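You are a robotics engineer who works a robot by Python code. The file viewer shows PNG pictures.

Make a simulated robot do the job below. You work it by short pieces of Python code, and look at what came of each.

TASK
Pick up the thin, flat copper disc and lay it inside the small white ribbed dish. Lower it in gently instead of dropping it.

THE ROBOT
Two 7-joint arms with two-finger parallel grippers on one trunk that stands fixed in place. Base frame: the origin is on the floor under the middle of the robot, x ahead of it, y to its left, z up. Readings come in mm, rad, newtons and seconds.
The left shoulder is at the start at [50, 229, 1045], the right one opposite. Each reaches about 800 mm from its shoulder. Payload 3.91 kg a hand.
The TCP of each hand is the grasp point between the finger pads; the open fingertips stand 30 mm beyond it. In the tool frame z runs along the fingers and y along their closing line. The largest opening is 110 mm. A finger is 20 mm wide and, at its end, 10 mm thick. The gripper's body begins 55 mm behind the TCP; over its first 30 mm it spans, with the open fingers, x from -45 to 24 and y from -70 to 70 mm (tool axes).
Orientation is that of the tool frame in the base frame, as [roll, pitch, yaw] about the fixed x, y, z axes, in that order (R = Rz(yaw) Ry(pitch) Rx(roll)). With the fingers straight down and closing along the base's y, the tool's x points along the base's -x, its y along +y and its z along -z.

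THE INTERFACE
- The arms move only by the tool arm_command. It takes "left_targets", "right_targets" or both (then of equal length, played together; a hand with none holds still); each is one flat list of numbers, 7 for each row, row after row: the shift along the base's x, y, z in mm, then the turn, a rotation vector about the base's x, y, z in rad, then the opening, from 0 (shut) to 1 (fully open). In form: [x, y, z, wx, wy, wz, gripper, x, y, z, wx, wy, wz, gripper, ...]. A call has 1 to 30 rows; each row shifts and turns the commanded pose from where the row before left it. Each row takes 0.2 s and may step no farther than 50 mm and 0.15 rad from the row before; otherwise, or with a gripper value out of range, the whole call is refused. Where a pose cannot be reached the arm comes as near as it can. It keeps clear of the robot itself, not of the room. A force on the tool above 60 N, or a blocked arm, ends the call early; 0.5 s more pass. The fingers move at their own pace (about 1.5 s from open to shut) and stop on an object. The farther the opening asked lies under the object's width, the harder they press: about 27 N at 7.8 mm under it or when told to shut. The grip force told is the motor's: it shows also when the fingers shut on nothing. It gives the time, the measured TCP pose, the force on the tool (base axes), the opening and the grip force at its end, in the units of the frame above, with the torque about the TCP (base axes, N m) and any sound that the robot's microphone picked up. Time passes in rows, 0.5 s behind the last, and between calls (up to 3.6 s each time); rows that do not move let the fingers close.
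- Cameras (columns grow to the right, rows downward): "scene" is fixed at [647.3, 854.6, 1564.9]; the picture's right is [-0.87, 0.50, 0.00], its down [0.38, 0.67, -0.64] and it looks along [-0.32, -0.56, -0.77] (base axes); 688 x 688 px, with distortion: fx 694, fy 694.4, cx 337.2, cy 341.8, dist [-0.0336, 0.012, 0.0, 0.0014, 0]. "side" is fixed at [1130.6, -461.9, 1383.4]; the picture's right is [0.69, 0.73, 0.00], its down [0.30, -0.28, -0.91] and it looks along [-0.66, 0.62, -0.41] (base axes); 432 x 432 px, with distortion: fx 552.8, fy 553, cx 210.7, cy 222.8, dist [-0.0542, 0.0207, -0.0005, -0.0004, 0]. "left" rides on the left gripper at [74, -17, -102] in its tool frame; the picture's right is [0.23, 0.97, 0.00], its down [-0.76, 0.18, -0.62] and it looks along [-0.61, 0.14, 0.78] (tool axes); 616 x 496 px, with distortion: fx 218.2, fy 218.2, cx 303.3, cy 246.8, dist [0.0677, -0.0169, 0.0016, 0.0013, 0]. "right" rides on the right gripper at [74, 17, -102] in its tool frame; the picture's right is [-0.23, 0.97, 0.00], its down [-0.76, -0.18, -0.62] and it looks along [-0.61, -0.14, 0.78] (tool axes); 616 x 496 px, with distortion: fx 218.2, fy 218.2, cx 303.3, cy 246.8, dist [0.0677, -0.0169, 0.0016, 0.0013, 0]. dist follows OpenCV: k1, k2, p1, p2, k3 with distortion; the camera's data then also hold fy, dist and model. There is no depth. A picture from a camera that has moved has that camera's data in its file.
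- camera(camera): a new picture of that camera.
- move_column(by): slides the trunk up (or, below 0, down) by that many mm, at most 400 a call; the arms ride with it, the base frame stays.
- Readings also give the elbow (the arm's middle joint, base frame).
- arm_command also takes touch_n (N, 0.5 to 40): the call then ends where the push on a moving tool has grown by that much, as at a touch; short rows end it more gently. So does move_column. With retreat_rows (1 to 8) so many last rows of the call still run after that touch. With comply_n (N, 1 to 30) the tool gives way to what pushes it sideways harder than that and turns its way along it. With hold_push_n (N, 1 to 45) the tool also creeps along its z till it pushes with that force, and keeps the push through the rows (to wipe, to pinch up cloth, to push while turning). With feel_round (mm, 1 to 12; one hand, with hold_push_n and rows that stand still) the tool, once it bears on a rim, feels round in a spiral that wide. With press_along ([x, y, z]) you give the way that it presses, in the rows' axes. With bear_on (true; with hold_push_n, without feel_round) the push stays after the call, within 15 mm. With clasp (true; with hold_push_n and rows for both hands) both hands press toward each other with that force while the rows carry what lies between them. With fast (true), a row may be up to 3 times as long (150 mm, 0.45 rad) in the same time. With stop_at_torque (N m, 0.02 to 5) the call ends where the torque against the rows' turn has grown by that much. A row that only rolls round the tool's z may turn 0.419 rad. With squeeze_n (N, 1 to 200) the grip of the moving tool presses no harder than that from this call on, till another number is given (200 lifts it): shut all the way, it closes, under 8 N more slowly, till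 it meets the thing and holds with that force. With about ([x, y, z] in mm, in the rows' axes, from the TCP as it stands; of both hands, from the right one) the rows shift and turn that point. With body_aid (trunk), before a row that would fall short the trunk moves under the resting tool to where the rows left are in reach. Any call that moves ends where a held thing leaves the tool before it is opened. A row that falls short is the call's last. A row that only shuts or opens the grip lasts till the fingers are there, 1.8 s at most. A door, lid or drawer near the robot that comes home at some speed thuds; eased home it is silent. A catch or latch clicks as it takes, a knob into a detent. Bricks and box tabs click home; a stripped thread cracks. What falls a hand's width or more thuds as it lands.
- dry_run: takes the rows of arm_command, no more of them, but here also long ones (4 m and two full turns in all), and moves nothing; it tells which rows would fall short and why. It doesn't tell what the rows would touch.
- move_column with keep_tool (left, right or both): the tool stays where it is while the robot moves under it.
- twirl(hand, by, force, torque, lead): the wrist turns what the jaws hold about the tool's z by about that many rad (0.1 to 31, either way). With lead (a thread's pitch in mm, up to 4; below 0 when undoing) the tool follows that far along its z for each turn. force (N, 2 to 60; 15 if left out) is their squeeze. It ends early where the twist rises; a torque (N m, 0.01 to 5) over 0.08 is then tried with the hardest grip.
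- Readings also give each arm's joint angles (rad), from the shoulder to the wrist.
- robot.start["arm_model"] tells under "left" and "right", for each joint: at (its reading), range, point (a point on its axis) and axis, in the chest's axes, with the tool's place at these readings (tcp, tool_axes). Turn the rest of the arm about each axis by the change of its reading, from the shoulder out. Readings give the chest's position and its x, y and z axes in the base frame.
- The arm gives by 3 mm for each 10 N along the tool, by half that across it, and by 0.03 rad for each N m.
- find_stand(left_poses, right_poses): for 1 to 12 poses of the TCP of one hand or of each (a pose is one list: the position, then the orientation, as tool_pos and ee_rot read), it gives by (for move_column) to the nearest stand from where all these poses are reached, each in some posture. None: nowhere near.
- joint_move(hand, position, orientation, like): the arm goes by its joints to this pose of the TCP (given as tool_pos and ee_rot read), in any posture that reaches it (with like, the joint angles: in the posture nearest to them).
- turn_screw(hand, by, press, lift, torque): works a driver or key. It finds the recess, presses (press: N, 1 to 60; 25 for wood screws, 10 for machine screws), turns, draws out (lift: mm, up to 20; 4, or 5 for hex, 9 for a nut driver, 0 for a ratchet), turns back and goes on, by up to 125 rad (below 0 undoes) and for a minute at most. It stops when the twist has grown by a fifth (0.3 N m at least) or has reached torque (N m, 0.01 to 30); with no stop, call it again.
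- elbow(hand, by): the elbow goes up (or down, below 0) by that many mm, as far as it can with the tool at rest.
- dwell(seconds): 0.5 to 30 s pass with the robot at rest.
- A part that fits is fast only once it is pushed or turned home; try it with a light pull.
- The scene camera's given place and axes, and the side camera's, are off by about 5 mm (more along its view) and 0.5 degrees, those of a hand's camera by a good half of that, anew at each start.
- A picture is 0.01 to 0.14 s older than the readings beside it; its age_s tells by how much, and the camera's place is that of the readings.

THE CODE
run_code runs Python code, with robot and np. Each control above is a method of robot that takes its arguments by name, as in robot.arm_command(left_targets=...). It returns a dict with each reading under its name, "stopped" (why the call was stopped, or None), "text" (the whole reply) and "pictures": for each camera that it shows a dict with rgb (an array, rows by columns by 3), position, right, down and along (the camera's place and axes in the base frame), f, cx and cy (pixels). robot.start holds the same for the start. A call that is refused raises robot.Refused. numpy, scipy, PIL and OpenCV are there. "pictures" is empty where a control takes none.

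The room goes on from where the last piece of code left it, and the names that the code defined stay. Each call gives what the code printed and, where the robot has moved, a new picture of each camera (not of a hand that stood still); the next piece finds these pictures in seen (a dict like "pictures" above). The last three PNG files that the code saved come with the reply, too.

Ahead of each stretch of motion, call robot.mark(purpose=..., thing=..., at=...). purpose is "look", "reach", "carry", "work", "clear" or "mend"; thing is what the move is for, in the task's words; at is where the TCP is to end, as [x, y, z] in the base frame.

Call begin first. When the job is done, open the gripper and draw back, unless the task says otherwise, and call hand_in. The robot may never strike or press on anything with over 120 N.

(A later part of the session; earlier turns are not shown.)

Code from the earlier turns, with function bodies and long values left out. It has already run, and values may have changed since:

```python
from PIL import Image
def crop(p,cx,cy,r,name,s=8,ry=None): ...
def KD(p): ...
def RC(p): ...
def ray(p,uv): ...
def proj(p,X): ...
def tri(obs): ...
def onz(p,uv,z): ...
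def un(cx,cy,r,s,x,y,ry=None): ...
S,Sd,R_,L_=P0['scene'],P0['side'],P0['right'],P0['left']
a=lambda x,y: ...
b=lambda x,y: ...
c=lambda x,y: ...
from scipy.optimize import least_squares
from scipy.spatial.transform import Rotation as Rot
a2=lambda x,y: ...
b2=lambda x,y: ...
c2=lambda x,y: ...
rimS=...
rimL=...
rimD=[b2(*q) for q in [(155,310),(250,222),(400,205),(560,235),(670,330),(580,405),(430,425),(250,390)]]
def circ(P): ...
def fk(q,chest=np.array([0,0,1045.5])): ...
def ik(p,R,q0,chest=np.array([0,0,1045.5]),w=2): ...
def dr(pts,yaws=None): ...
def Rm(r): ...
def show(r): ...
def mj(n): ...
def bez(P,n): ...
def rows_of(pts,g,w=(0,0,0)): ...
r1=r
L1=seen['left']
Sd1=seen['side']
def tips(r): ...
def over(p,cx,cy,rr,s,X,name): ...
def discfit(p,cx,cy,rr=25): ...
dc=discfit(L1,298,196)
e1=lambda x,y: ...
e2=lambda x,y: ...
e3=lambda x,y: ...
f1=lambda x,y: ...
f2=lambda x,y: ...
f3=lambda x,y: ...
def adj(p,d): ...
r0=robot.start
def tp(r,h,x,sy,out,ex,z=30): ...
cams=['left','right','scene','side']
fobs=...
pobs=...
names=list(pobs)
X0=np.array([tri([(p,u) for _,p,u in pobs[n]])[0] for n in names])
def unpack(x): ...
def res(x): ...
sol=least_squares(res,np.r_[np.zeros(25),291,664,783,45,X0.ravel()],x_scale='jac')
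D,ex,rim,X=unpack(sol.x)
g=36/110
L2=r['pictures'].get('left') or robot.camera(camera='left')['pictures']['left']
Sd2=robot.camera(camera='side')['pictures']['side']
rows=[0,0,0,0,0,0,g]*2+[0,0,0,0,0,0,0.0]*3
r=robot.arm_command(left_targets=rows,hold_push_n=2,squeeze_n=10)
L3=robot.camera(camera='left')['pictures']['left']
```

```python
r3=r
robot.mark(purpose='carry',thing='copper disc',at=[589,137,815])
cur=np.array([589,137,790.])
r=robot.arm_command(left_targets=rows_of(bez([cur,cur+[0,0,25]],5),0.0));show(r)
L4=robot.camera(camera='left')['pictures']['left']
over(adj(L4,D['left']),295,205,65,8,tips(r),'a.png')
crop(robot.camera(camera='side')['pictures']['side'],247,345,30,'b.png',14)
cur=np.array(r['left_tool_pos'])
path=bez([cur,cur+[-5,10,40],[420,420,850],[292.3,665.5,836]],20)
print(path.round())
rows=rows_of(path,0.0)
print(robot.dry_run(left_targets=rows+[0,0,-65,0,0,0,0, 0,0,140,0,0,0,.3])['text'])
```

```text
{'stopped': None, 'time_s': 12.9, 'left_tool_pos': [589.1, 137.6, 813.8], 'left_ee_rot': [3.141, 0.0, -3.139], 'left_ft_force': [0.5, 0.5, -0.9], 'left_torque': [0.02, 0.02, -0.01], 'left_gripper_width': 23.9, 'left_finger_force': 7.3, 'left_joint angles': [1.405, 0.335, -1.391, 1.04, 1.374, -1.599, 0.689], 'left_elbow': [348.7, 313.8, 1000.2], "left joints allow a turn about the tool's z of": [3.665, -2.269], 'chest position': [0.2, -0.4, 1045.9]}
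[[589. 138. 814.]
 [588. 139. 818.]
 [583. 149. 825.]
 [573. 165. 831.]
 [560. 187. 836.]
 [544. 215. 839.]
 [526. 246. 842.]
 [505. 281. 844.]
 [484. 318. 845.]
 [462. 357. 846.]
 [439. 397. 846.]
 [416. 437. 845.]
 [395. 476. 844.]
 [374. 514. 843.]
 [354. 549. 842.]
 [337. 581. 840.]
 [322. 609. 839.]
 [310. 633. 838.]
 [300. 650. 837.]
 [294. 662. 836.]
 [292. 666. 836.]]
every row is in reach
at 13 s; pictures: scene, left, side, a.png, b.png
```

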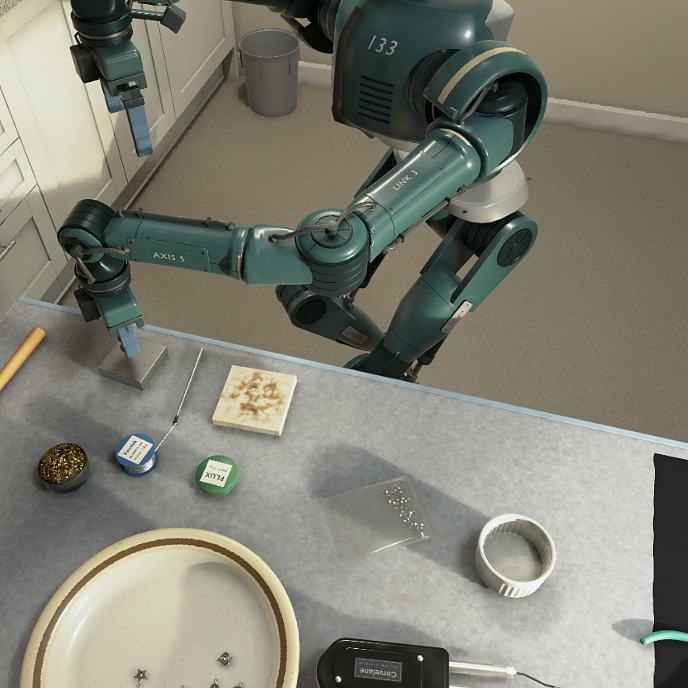

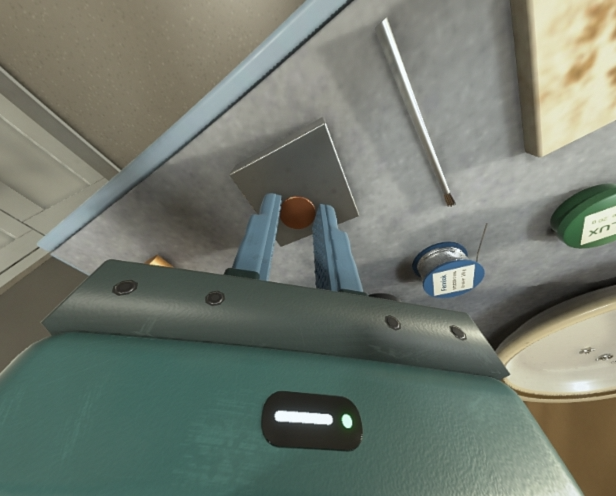

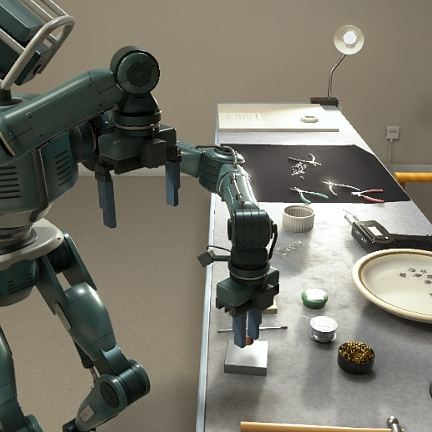

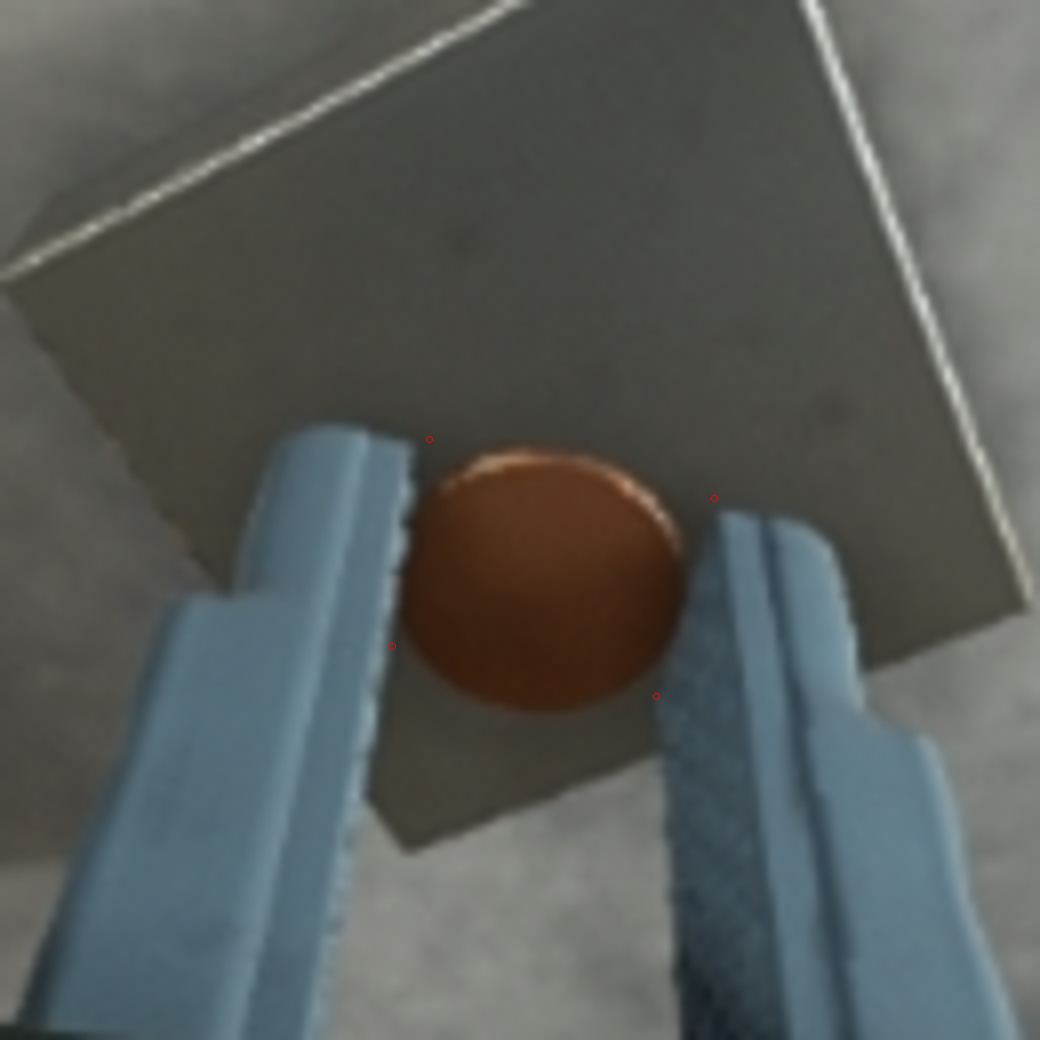

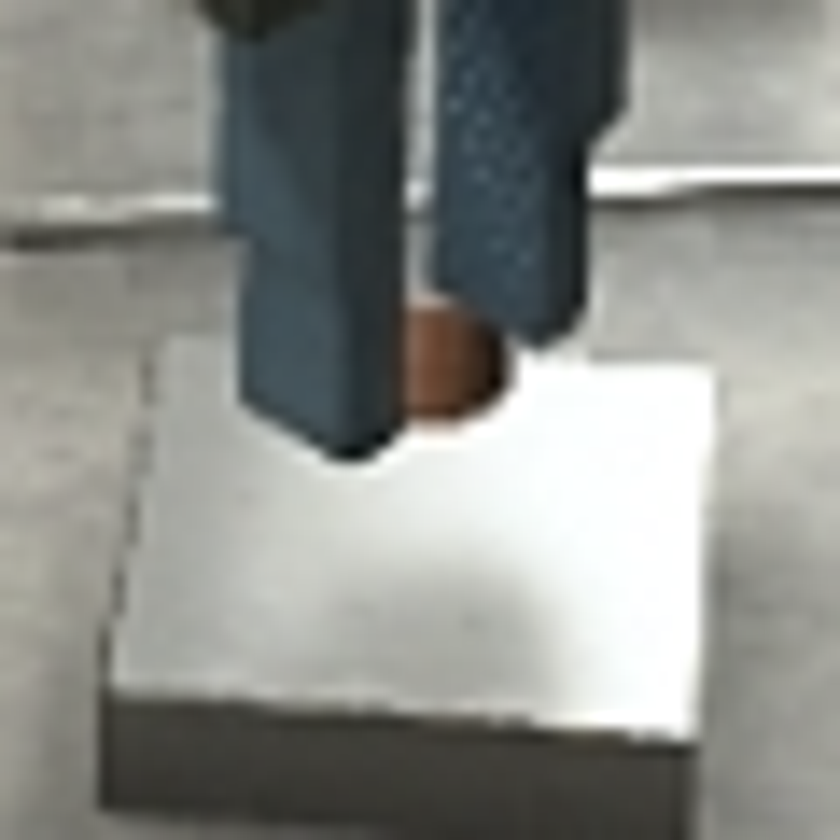

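```python
robot.mark(purpose='carry',thing='copper disc',at=[292.3,665.5,836])
rows=rows_of(bez([cur,cur+[-5,10,40],[420,420,855],[292.3,665.5,836]],22),0.0)
r=robot.arm_command(left_targets=rows);show(r);print([l for l in r['text'].split('\n') if not l.startswith(('left_','right_','chest'))])
r5=r
L5=robot.camera(camera='left')['pictures']['left'];S5=robot.camera(camera='scene')['pictures']['scene'];Sd5=robot.camera(camera='side')['pictures']['side']
th=np.linspace(0,2*np.pi,36,endpoint=False);ring=lambda c,z,rr:np.c_[c[0]+rr*np.cos(th),c[1]+rr*np.sin(th),np.full(36,z)]
XX=np.r_[tips(r),ring(rim,rim[2],45)]
over(adj(L5,D['left']),300,200,80,6,XX,'a.png')
over(adj(S5,D['scene']),515,545,60,8,XX,'b.png')
over(adj(Sd5,D['side']),298,207,30,14,XX,'c.png')
```

```text
{'stopped': None, 'time_s': 17.7, 'left_tool_pos': [292.7, 664.4, 836.6], 'left_ee_rot': [3.135, -0.001, 3.14], 'left_ft_force': [-0.4, 0.4, -1.1], 'left_torque': [0.0, 0.03, 0.02], 'left_gripper_width': 23.9, 'left_finger_force': 8.6, 'left_joint angles': [1.236, 1.738, -1.37, 1.372, 1.646, -1.454, -0.367], 'left_elbow': [23.3, 536.7, 1060.2], "left joints allow a turn about the tool's z of": [2.618, -3.316], 'chest position': [0.2, -0.4, 1046.1]}
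['time_s: 17.7', "left joints allow a turn about the tool's z of: [2.618, -3.316]", 'trunk travel left (down, up): [-266.0, 237.0]']
at 18 s; pictures: scene, left, side, a.png, b.png, c.png
```

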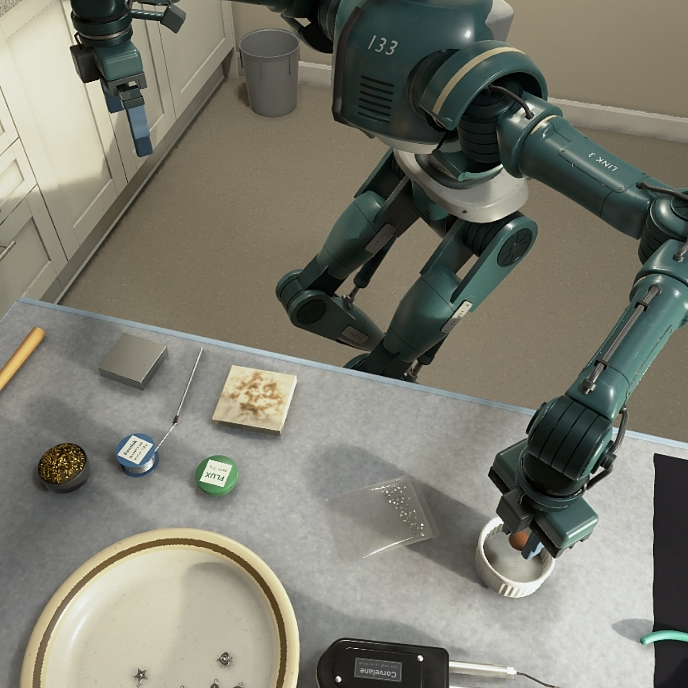

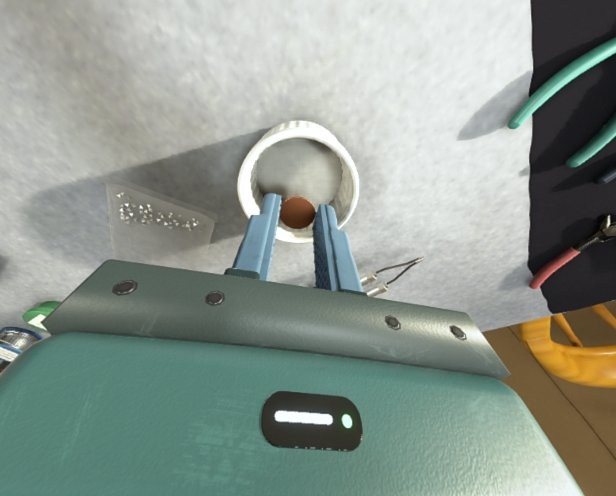

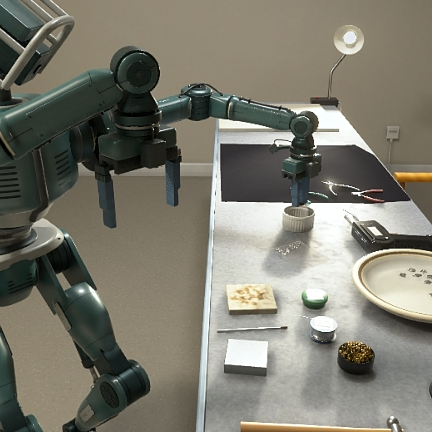

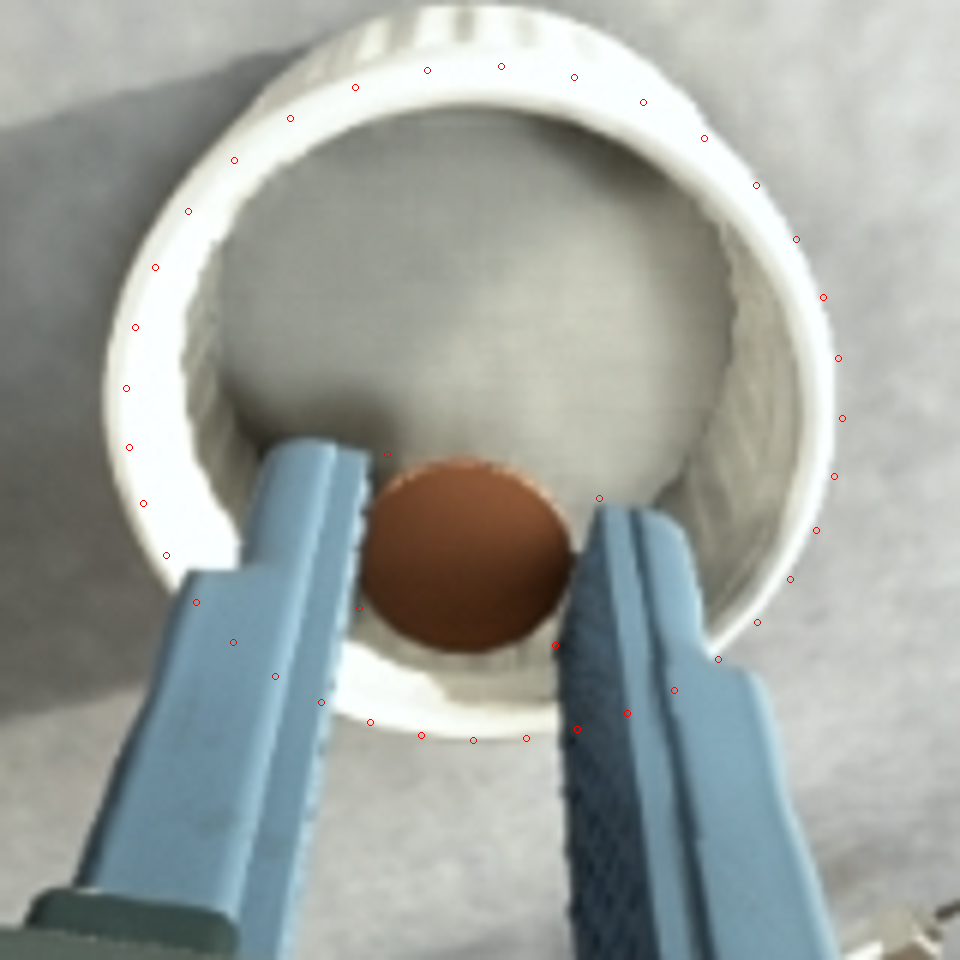

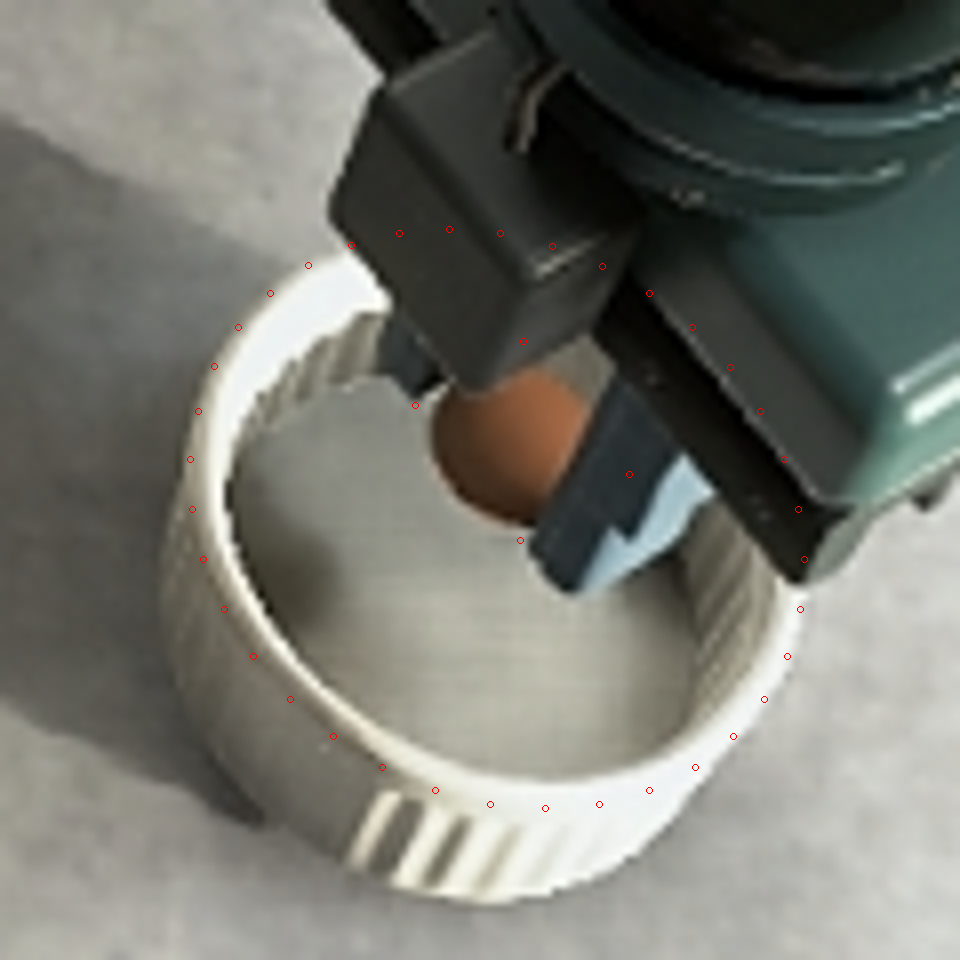

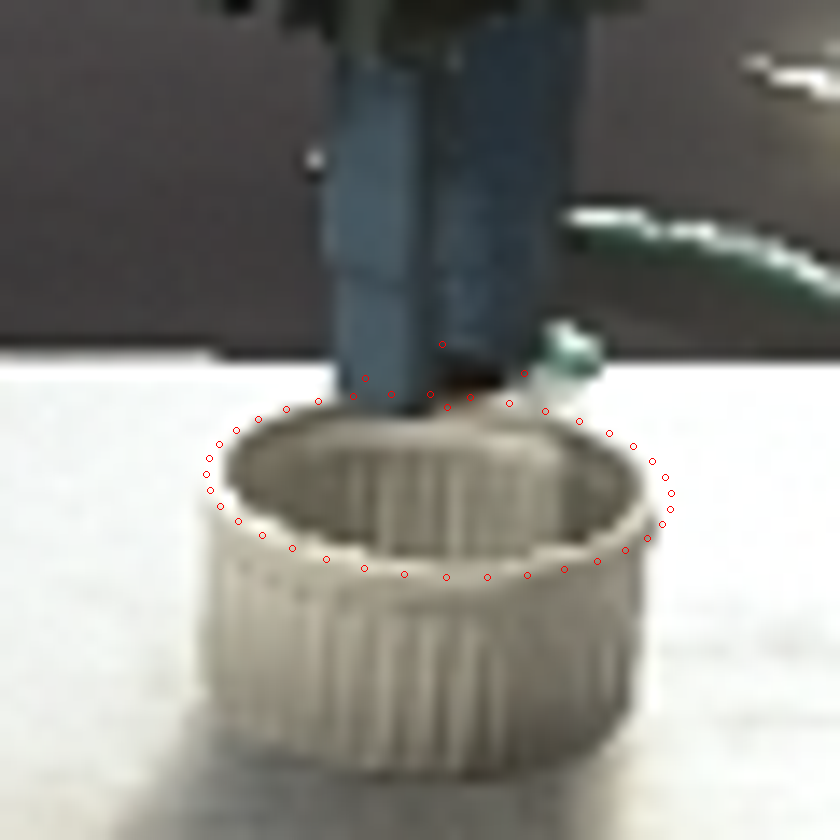

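```python
g1=lambda x,y:un(300,200,80,6,x,y)
flL=[g1(*q) for q in [(217,300),(218,370),(240,430),(735,290),(728,370),(690,465),(650,503)]]
flS=[a2(*q) for q in [(250,285),(310,262),(390,258),(460,270),(530,308),(595,365),(640,440),(660,520),(655,580)]]
flL0=[c2(*q) for q in [(560,205),(590,270),(590,370),(570,460),(520,545),(450,615),(370,663),(290,680)]]
for z in(740,744,748,752,756):
    print(z,circ([onz(adj(L5,D['left']),u,z) for u in flL]),circ([onz(adj(S,D['scene']),u,z) for u in flS]),circ([onz(adj(L_,D['left']),u,z) for u in flL0]))
rl=[g1(*q) for q in [(102,400),(125,270),(190,165),(125,510),(165,590),(400,730),(480,738),(550,730),(740,635),(810,520),(835,400),(815,280),(750,175)]]
for z in(782,784,786):print(z,circ([onz(adj(L5,D['left']),u,z) for u in rl]))
print(robot.dry_run(left_targets=[0,-.5,-68,0,0,0,0,0,0,130,0,0,0,.28])['text'])
```

```text
740 (array([294.5, 663.9]), np.float64(39.9), np.float64(0.39)) (array([290.1, 664.1]), np.float64(38.9), np.float64(0.15)) (array([292. , 670.7]), np.float64(37.1), np.float64(0.83))
744 (array([293. , 663.7]), np.float64(39.1), np.float64(0.38)) (array([291.9, 665. ]), np.float64(38.8), np.float64(0.15)) (array([292.1, 668.5]), np.float64(36.7), np.float64(0.83))
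748 (array([291.5, 663.4]), np.float64(38.3), np.float64(0.37)) (array([293.6, 665.9]), np.float64(38.6), np.float64(0.15)) (array([292.2, 666.2]), np.float64(36.4), np.float64(0.82))
752 (array([289.9, 663.1]), np.float64(37.5), np.float64(0.37)) (array([295.3, 666.8]), np.float64(38.4), np.float64(0.15)) (array([292.2, 663.9]), np.float64(36.0), np.float64(0.81))
756 (array([288.4, 662.9]), np.float64(36.7), np.float64(0.36)) (array([297. , 667.7]), np.float64(38.2), np.float64(0.15)) (array([292.3, 661.6]), np.float64(35.6), np.float64(0.8))
782 (array([292.3, 663.4]), np.float64(46.3), np.float64(0.33))
784 (array([291.4, 663.3]), np.float64(45.7), np.float64(0.32))
786 (array([290.4, 663.1]), np.float64(45.1), np.float64(0.32))
every row is in reach
at 18 s; pictures: scene, side
```

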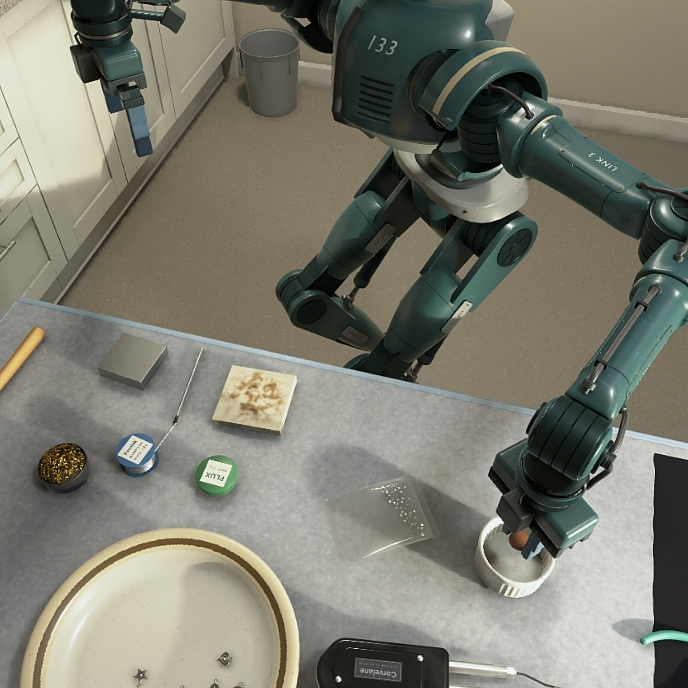

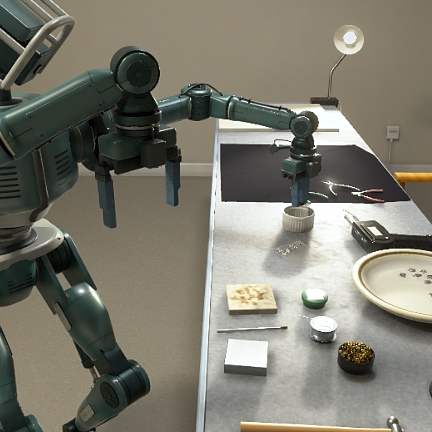

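```python
robot.mark(purpose='carry',thing='copper disc',at=[292,664.3,777])
rows=[]
for dz in (4,5,5,5,5,5,5,5,5,4,3,2): rows+=[-0.05,-0.02,-dz,0,0,0,0.0]
for i in range(18): rows+=[0,0,-0.75,0,0,0,0.0]
r=robot.arm_command(left_targets=rows,touch_n=2);show(r);print([l for l in r['text'].split('\n') if not l.startswith(('left_','right_','chest'))])
r6=r
L6=robot.camera(camera='left')['pictures']['left'];S6=robot.camera(camera='scene')['pictures']['scene']
crop(L6,298,225,100,'a.png',5);crop(S6,515,555,60,'b.png',8)
```

```text
{'stopped': "stopped in row 22 (left hand): the force on the tool changed by as much as was asked; the commanded pose now lies on the row's line, as far along as the tool got", 'time_s': 22.6, 'left_tool_pos': [290.4, 663.8, 776.9], 'left_ee_rot': [3.135, -0.001, 3.14], 'left_ft_force': [0.5, 0.3, 0.3], 'left_torque': [0.02, 0.01, -0.01], 'left_gripper_width': 23.9, 'left_finger_force': 7.8, 'left_joint angles': [1.154, 1.702, -1.485, 1.34, 1.696, -1.264, -0.379], 'left_elbow': [31.1, 538.5, 1055.9], "left joints allow a turn about the tool's z of": [2.618, -3.316], 'chest position': [0.2, -0.4, 1046.0]}
['time_s: 22.6', "left joints allow a turn about the tool's z of: [2.618, -3.316]", 'trunk travel left (down, up): [-266.0, 237.0]', "stopped in row 22 (left hand): the force on the tool changed by as much as was asked; the commanded pose now lies on the row's line, as far along as the tool got"]
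at 23 s; pictures: scene, left, side, a.png, b.png
```

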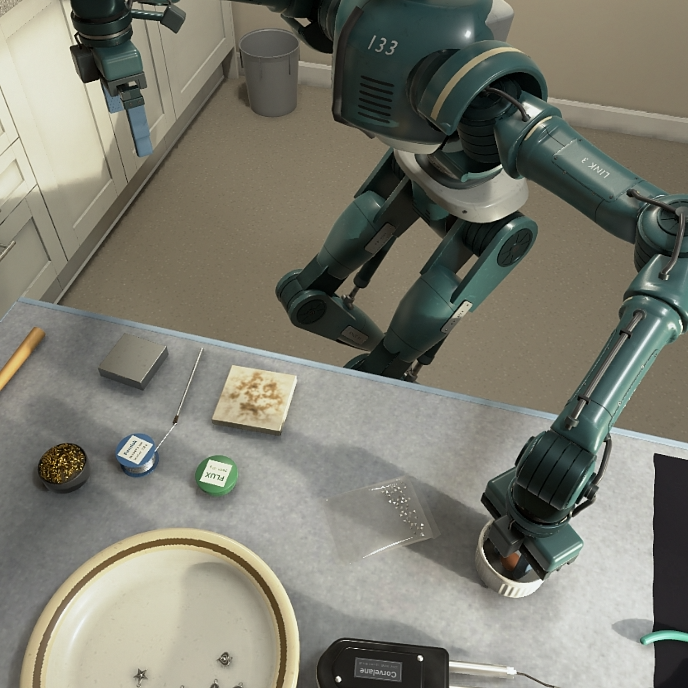

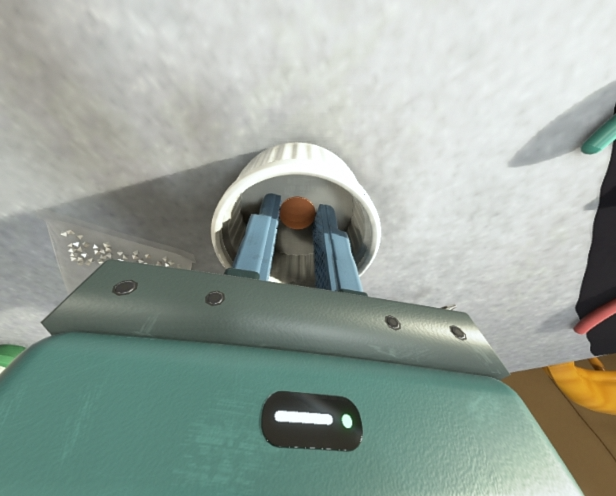

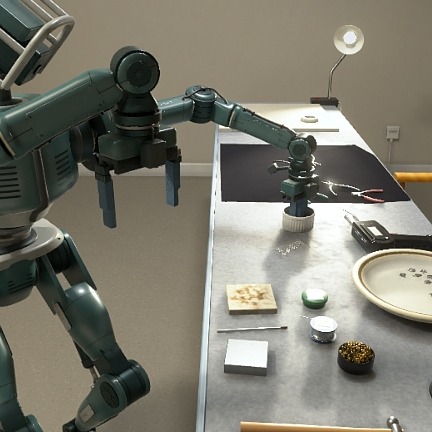

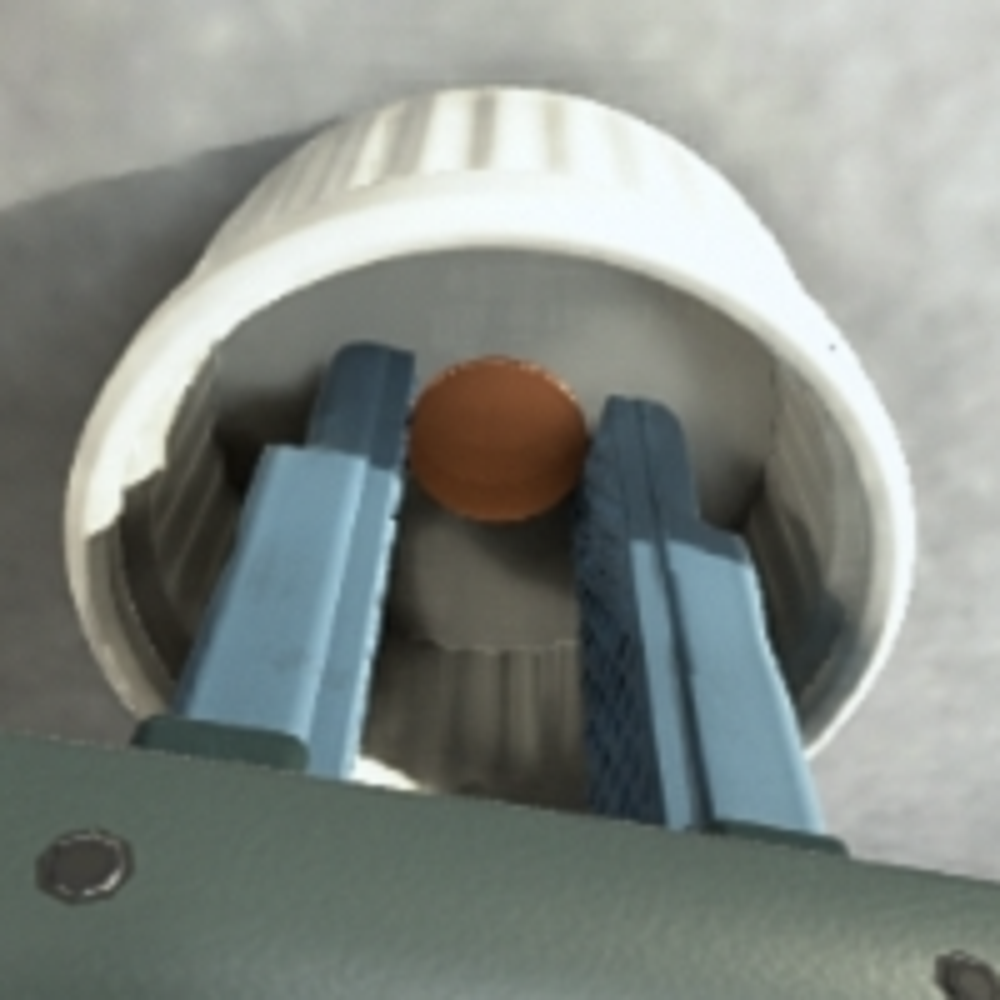

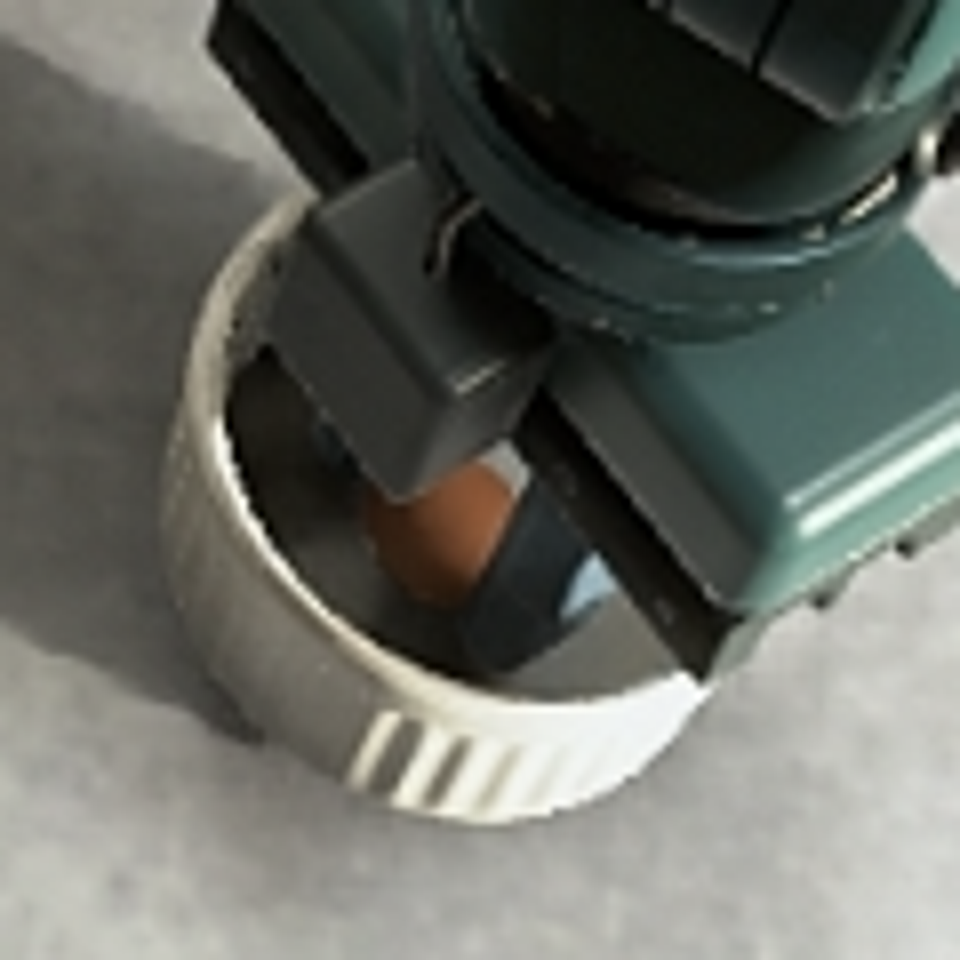

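```python
robot.mark(purpose='clear',thing='copper disc',at=[291,664,905])
go=31/110
r=robot.arm_command(left_targets=[0,0,0,0,0,0,go]);show(r)
if 28<r['left_gripper_width']<35:
    rows=[]
    for dz,gg in zip((1.5,4,7,10,13,15,17,17,16,13,9,5),[go]*8+[.5,.75,1,1]): rows+=[0.05,0.02,dz,0,0,0,gg]
    r=robot.arm_command(left_targets=rows);show(r);print([l for l in r['text'].split('\n') if not l.startswith(('left_','right_','chest'))])
L7=robot.camera(camera='left')['pictures']['left'];S7=robot.camera(camera='scene')['pictures']['scene']
crop(L7,298,150,70,'a.png',7)
Image.fromarray(np.hstack([S['rgb'][290:],S7['rgb'][290:]])).save('b.png')
Image.fromarray(np.hstack([S['rgb'][455:615,310:570],S7['rgb'][455:615,310:570]])).resize((1560,480),Image.BICUBIC).save('c.png')
```

```text
{'stopped': None, 'time_s': 23.8, 'left_tool_pos': [291.4, 665.5, 778.8], 'left_ee_rot': [3.135, -0.001, 3.14], 'left_ft_force': [0.5, -0.3, 0.6], 'left_mean force': [-0.06, -0.02, 0.02], 'left_torque': [0.0, -0.01, 0.0], 'left_gripper_width': 32.8, 'left_finger_force': 0.2, 'left_joint angles': [1.154, 1.7, -1.484, 1.335, 1.698, -1.265, -0.382], 'left_elbow': [32.3, 539.3, 1054.8], "left joints allow a turn about the tool's z of": [2.618, -3.316], 'chest position': [0.2, -0.4, 1046.1]}
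{'stopped': None, 'time_s': 26.6, 'left_tool_pos': [292.0, 665.5, 905.5], 'left_ee_rot': [-3.14, -0.001, 3.138], 'left_ft_force': [0.5, -0.1, 0.5], 'left_torque': [0.01, -0.01, -0.01], 'left_gripper_width': 109.7, 'left_finger_force': 0.2, 'left_joint angles': [1.257, 1.733, -1.162, 1.351, 1.599, -1.676, -0.372], 'left_elbow': [22.3, 536.7, 1063.2], "left joints allow a turn about the tool's z of": [2.618, -3.316], 'chest position': [0.2, -0.4, 1046.1]}
['time_s: 26.6', "left joints allow a turn about the tool's z of: [2.618, -3.316]", 'trunk travel left (down, up): [-266.0, 237.0]']
at 27 s; pictures: scene, left, side, a.png, b.png, c.png
```

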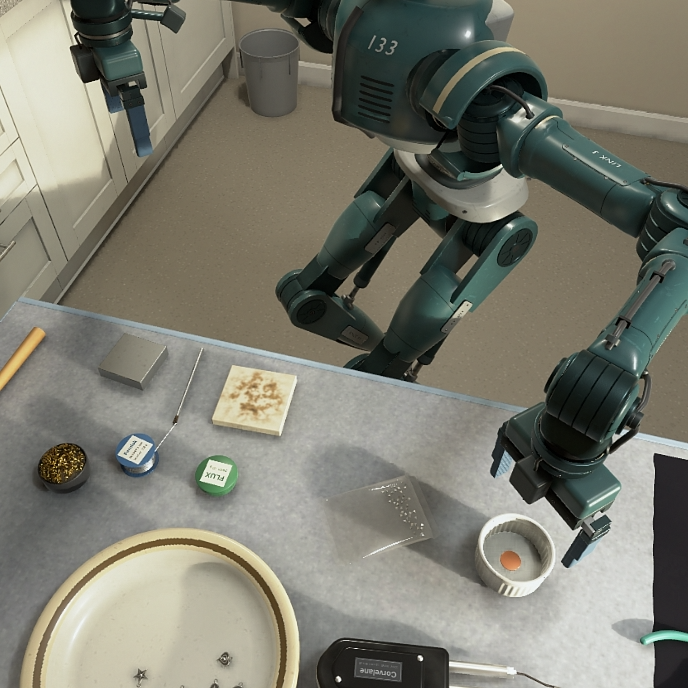

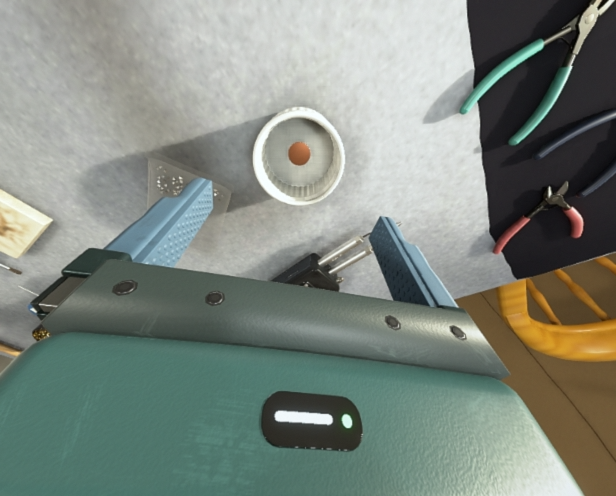

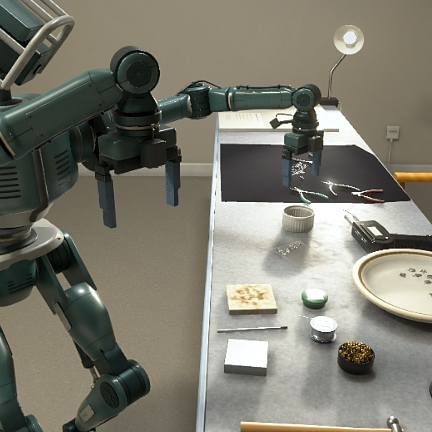

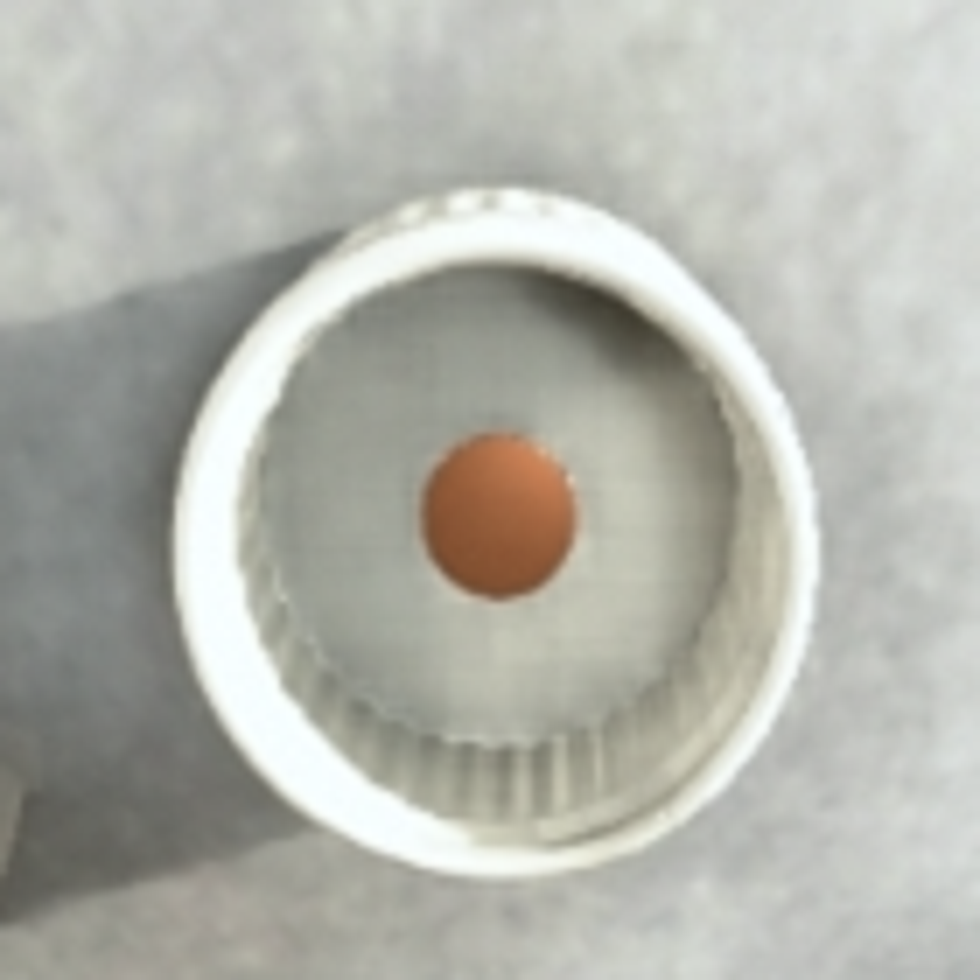

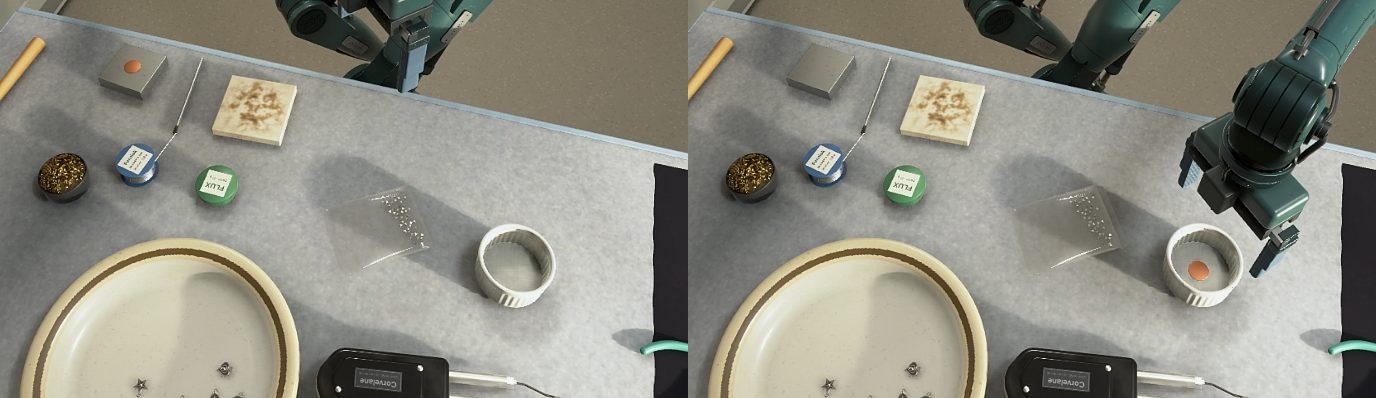

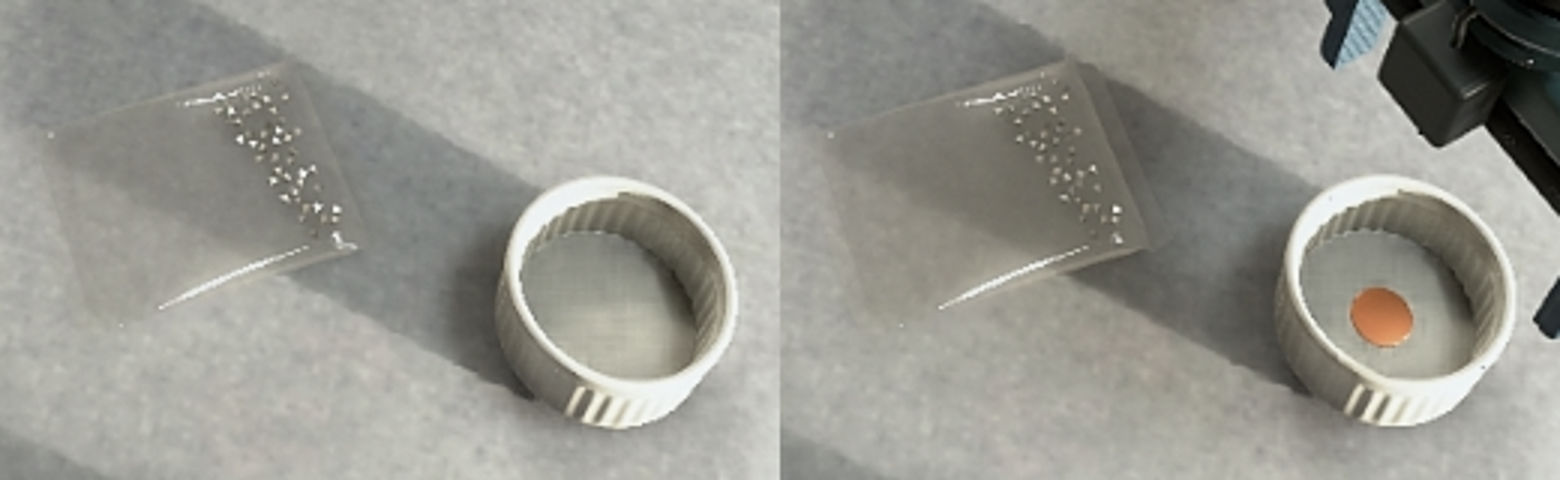

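Request:
hand_in()

```text
Handed in.
```

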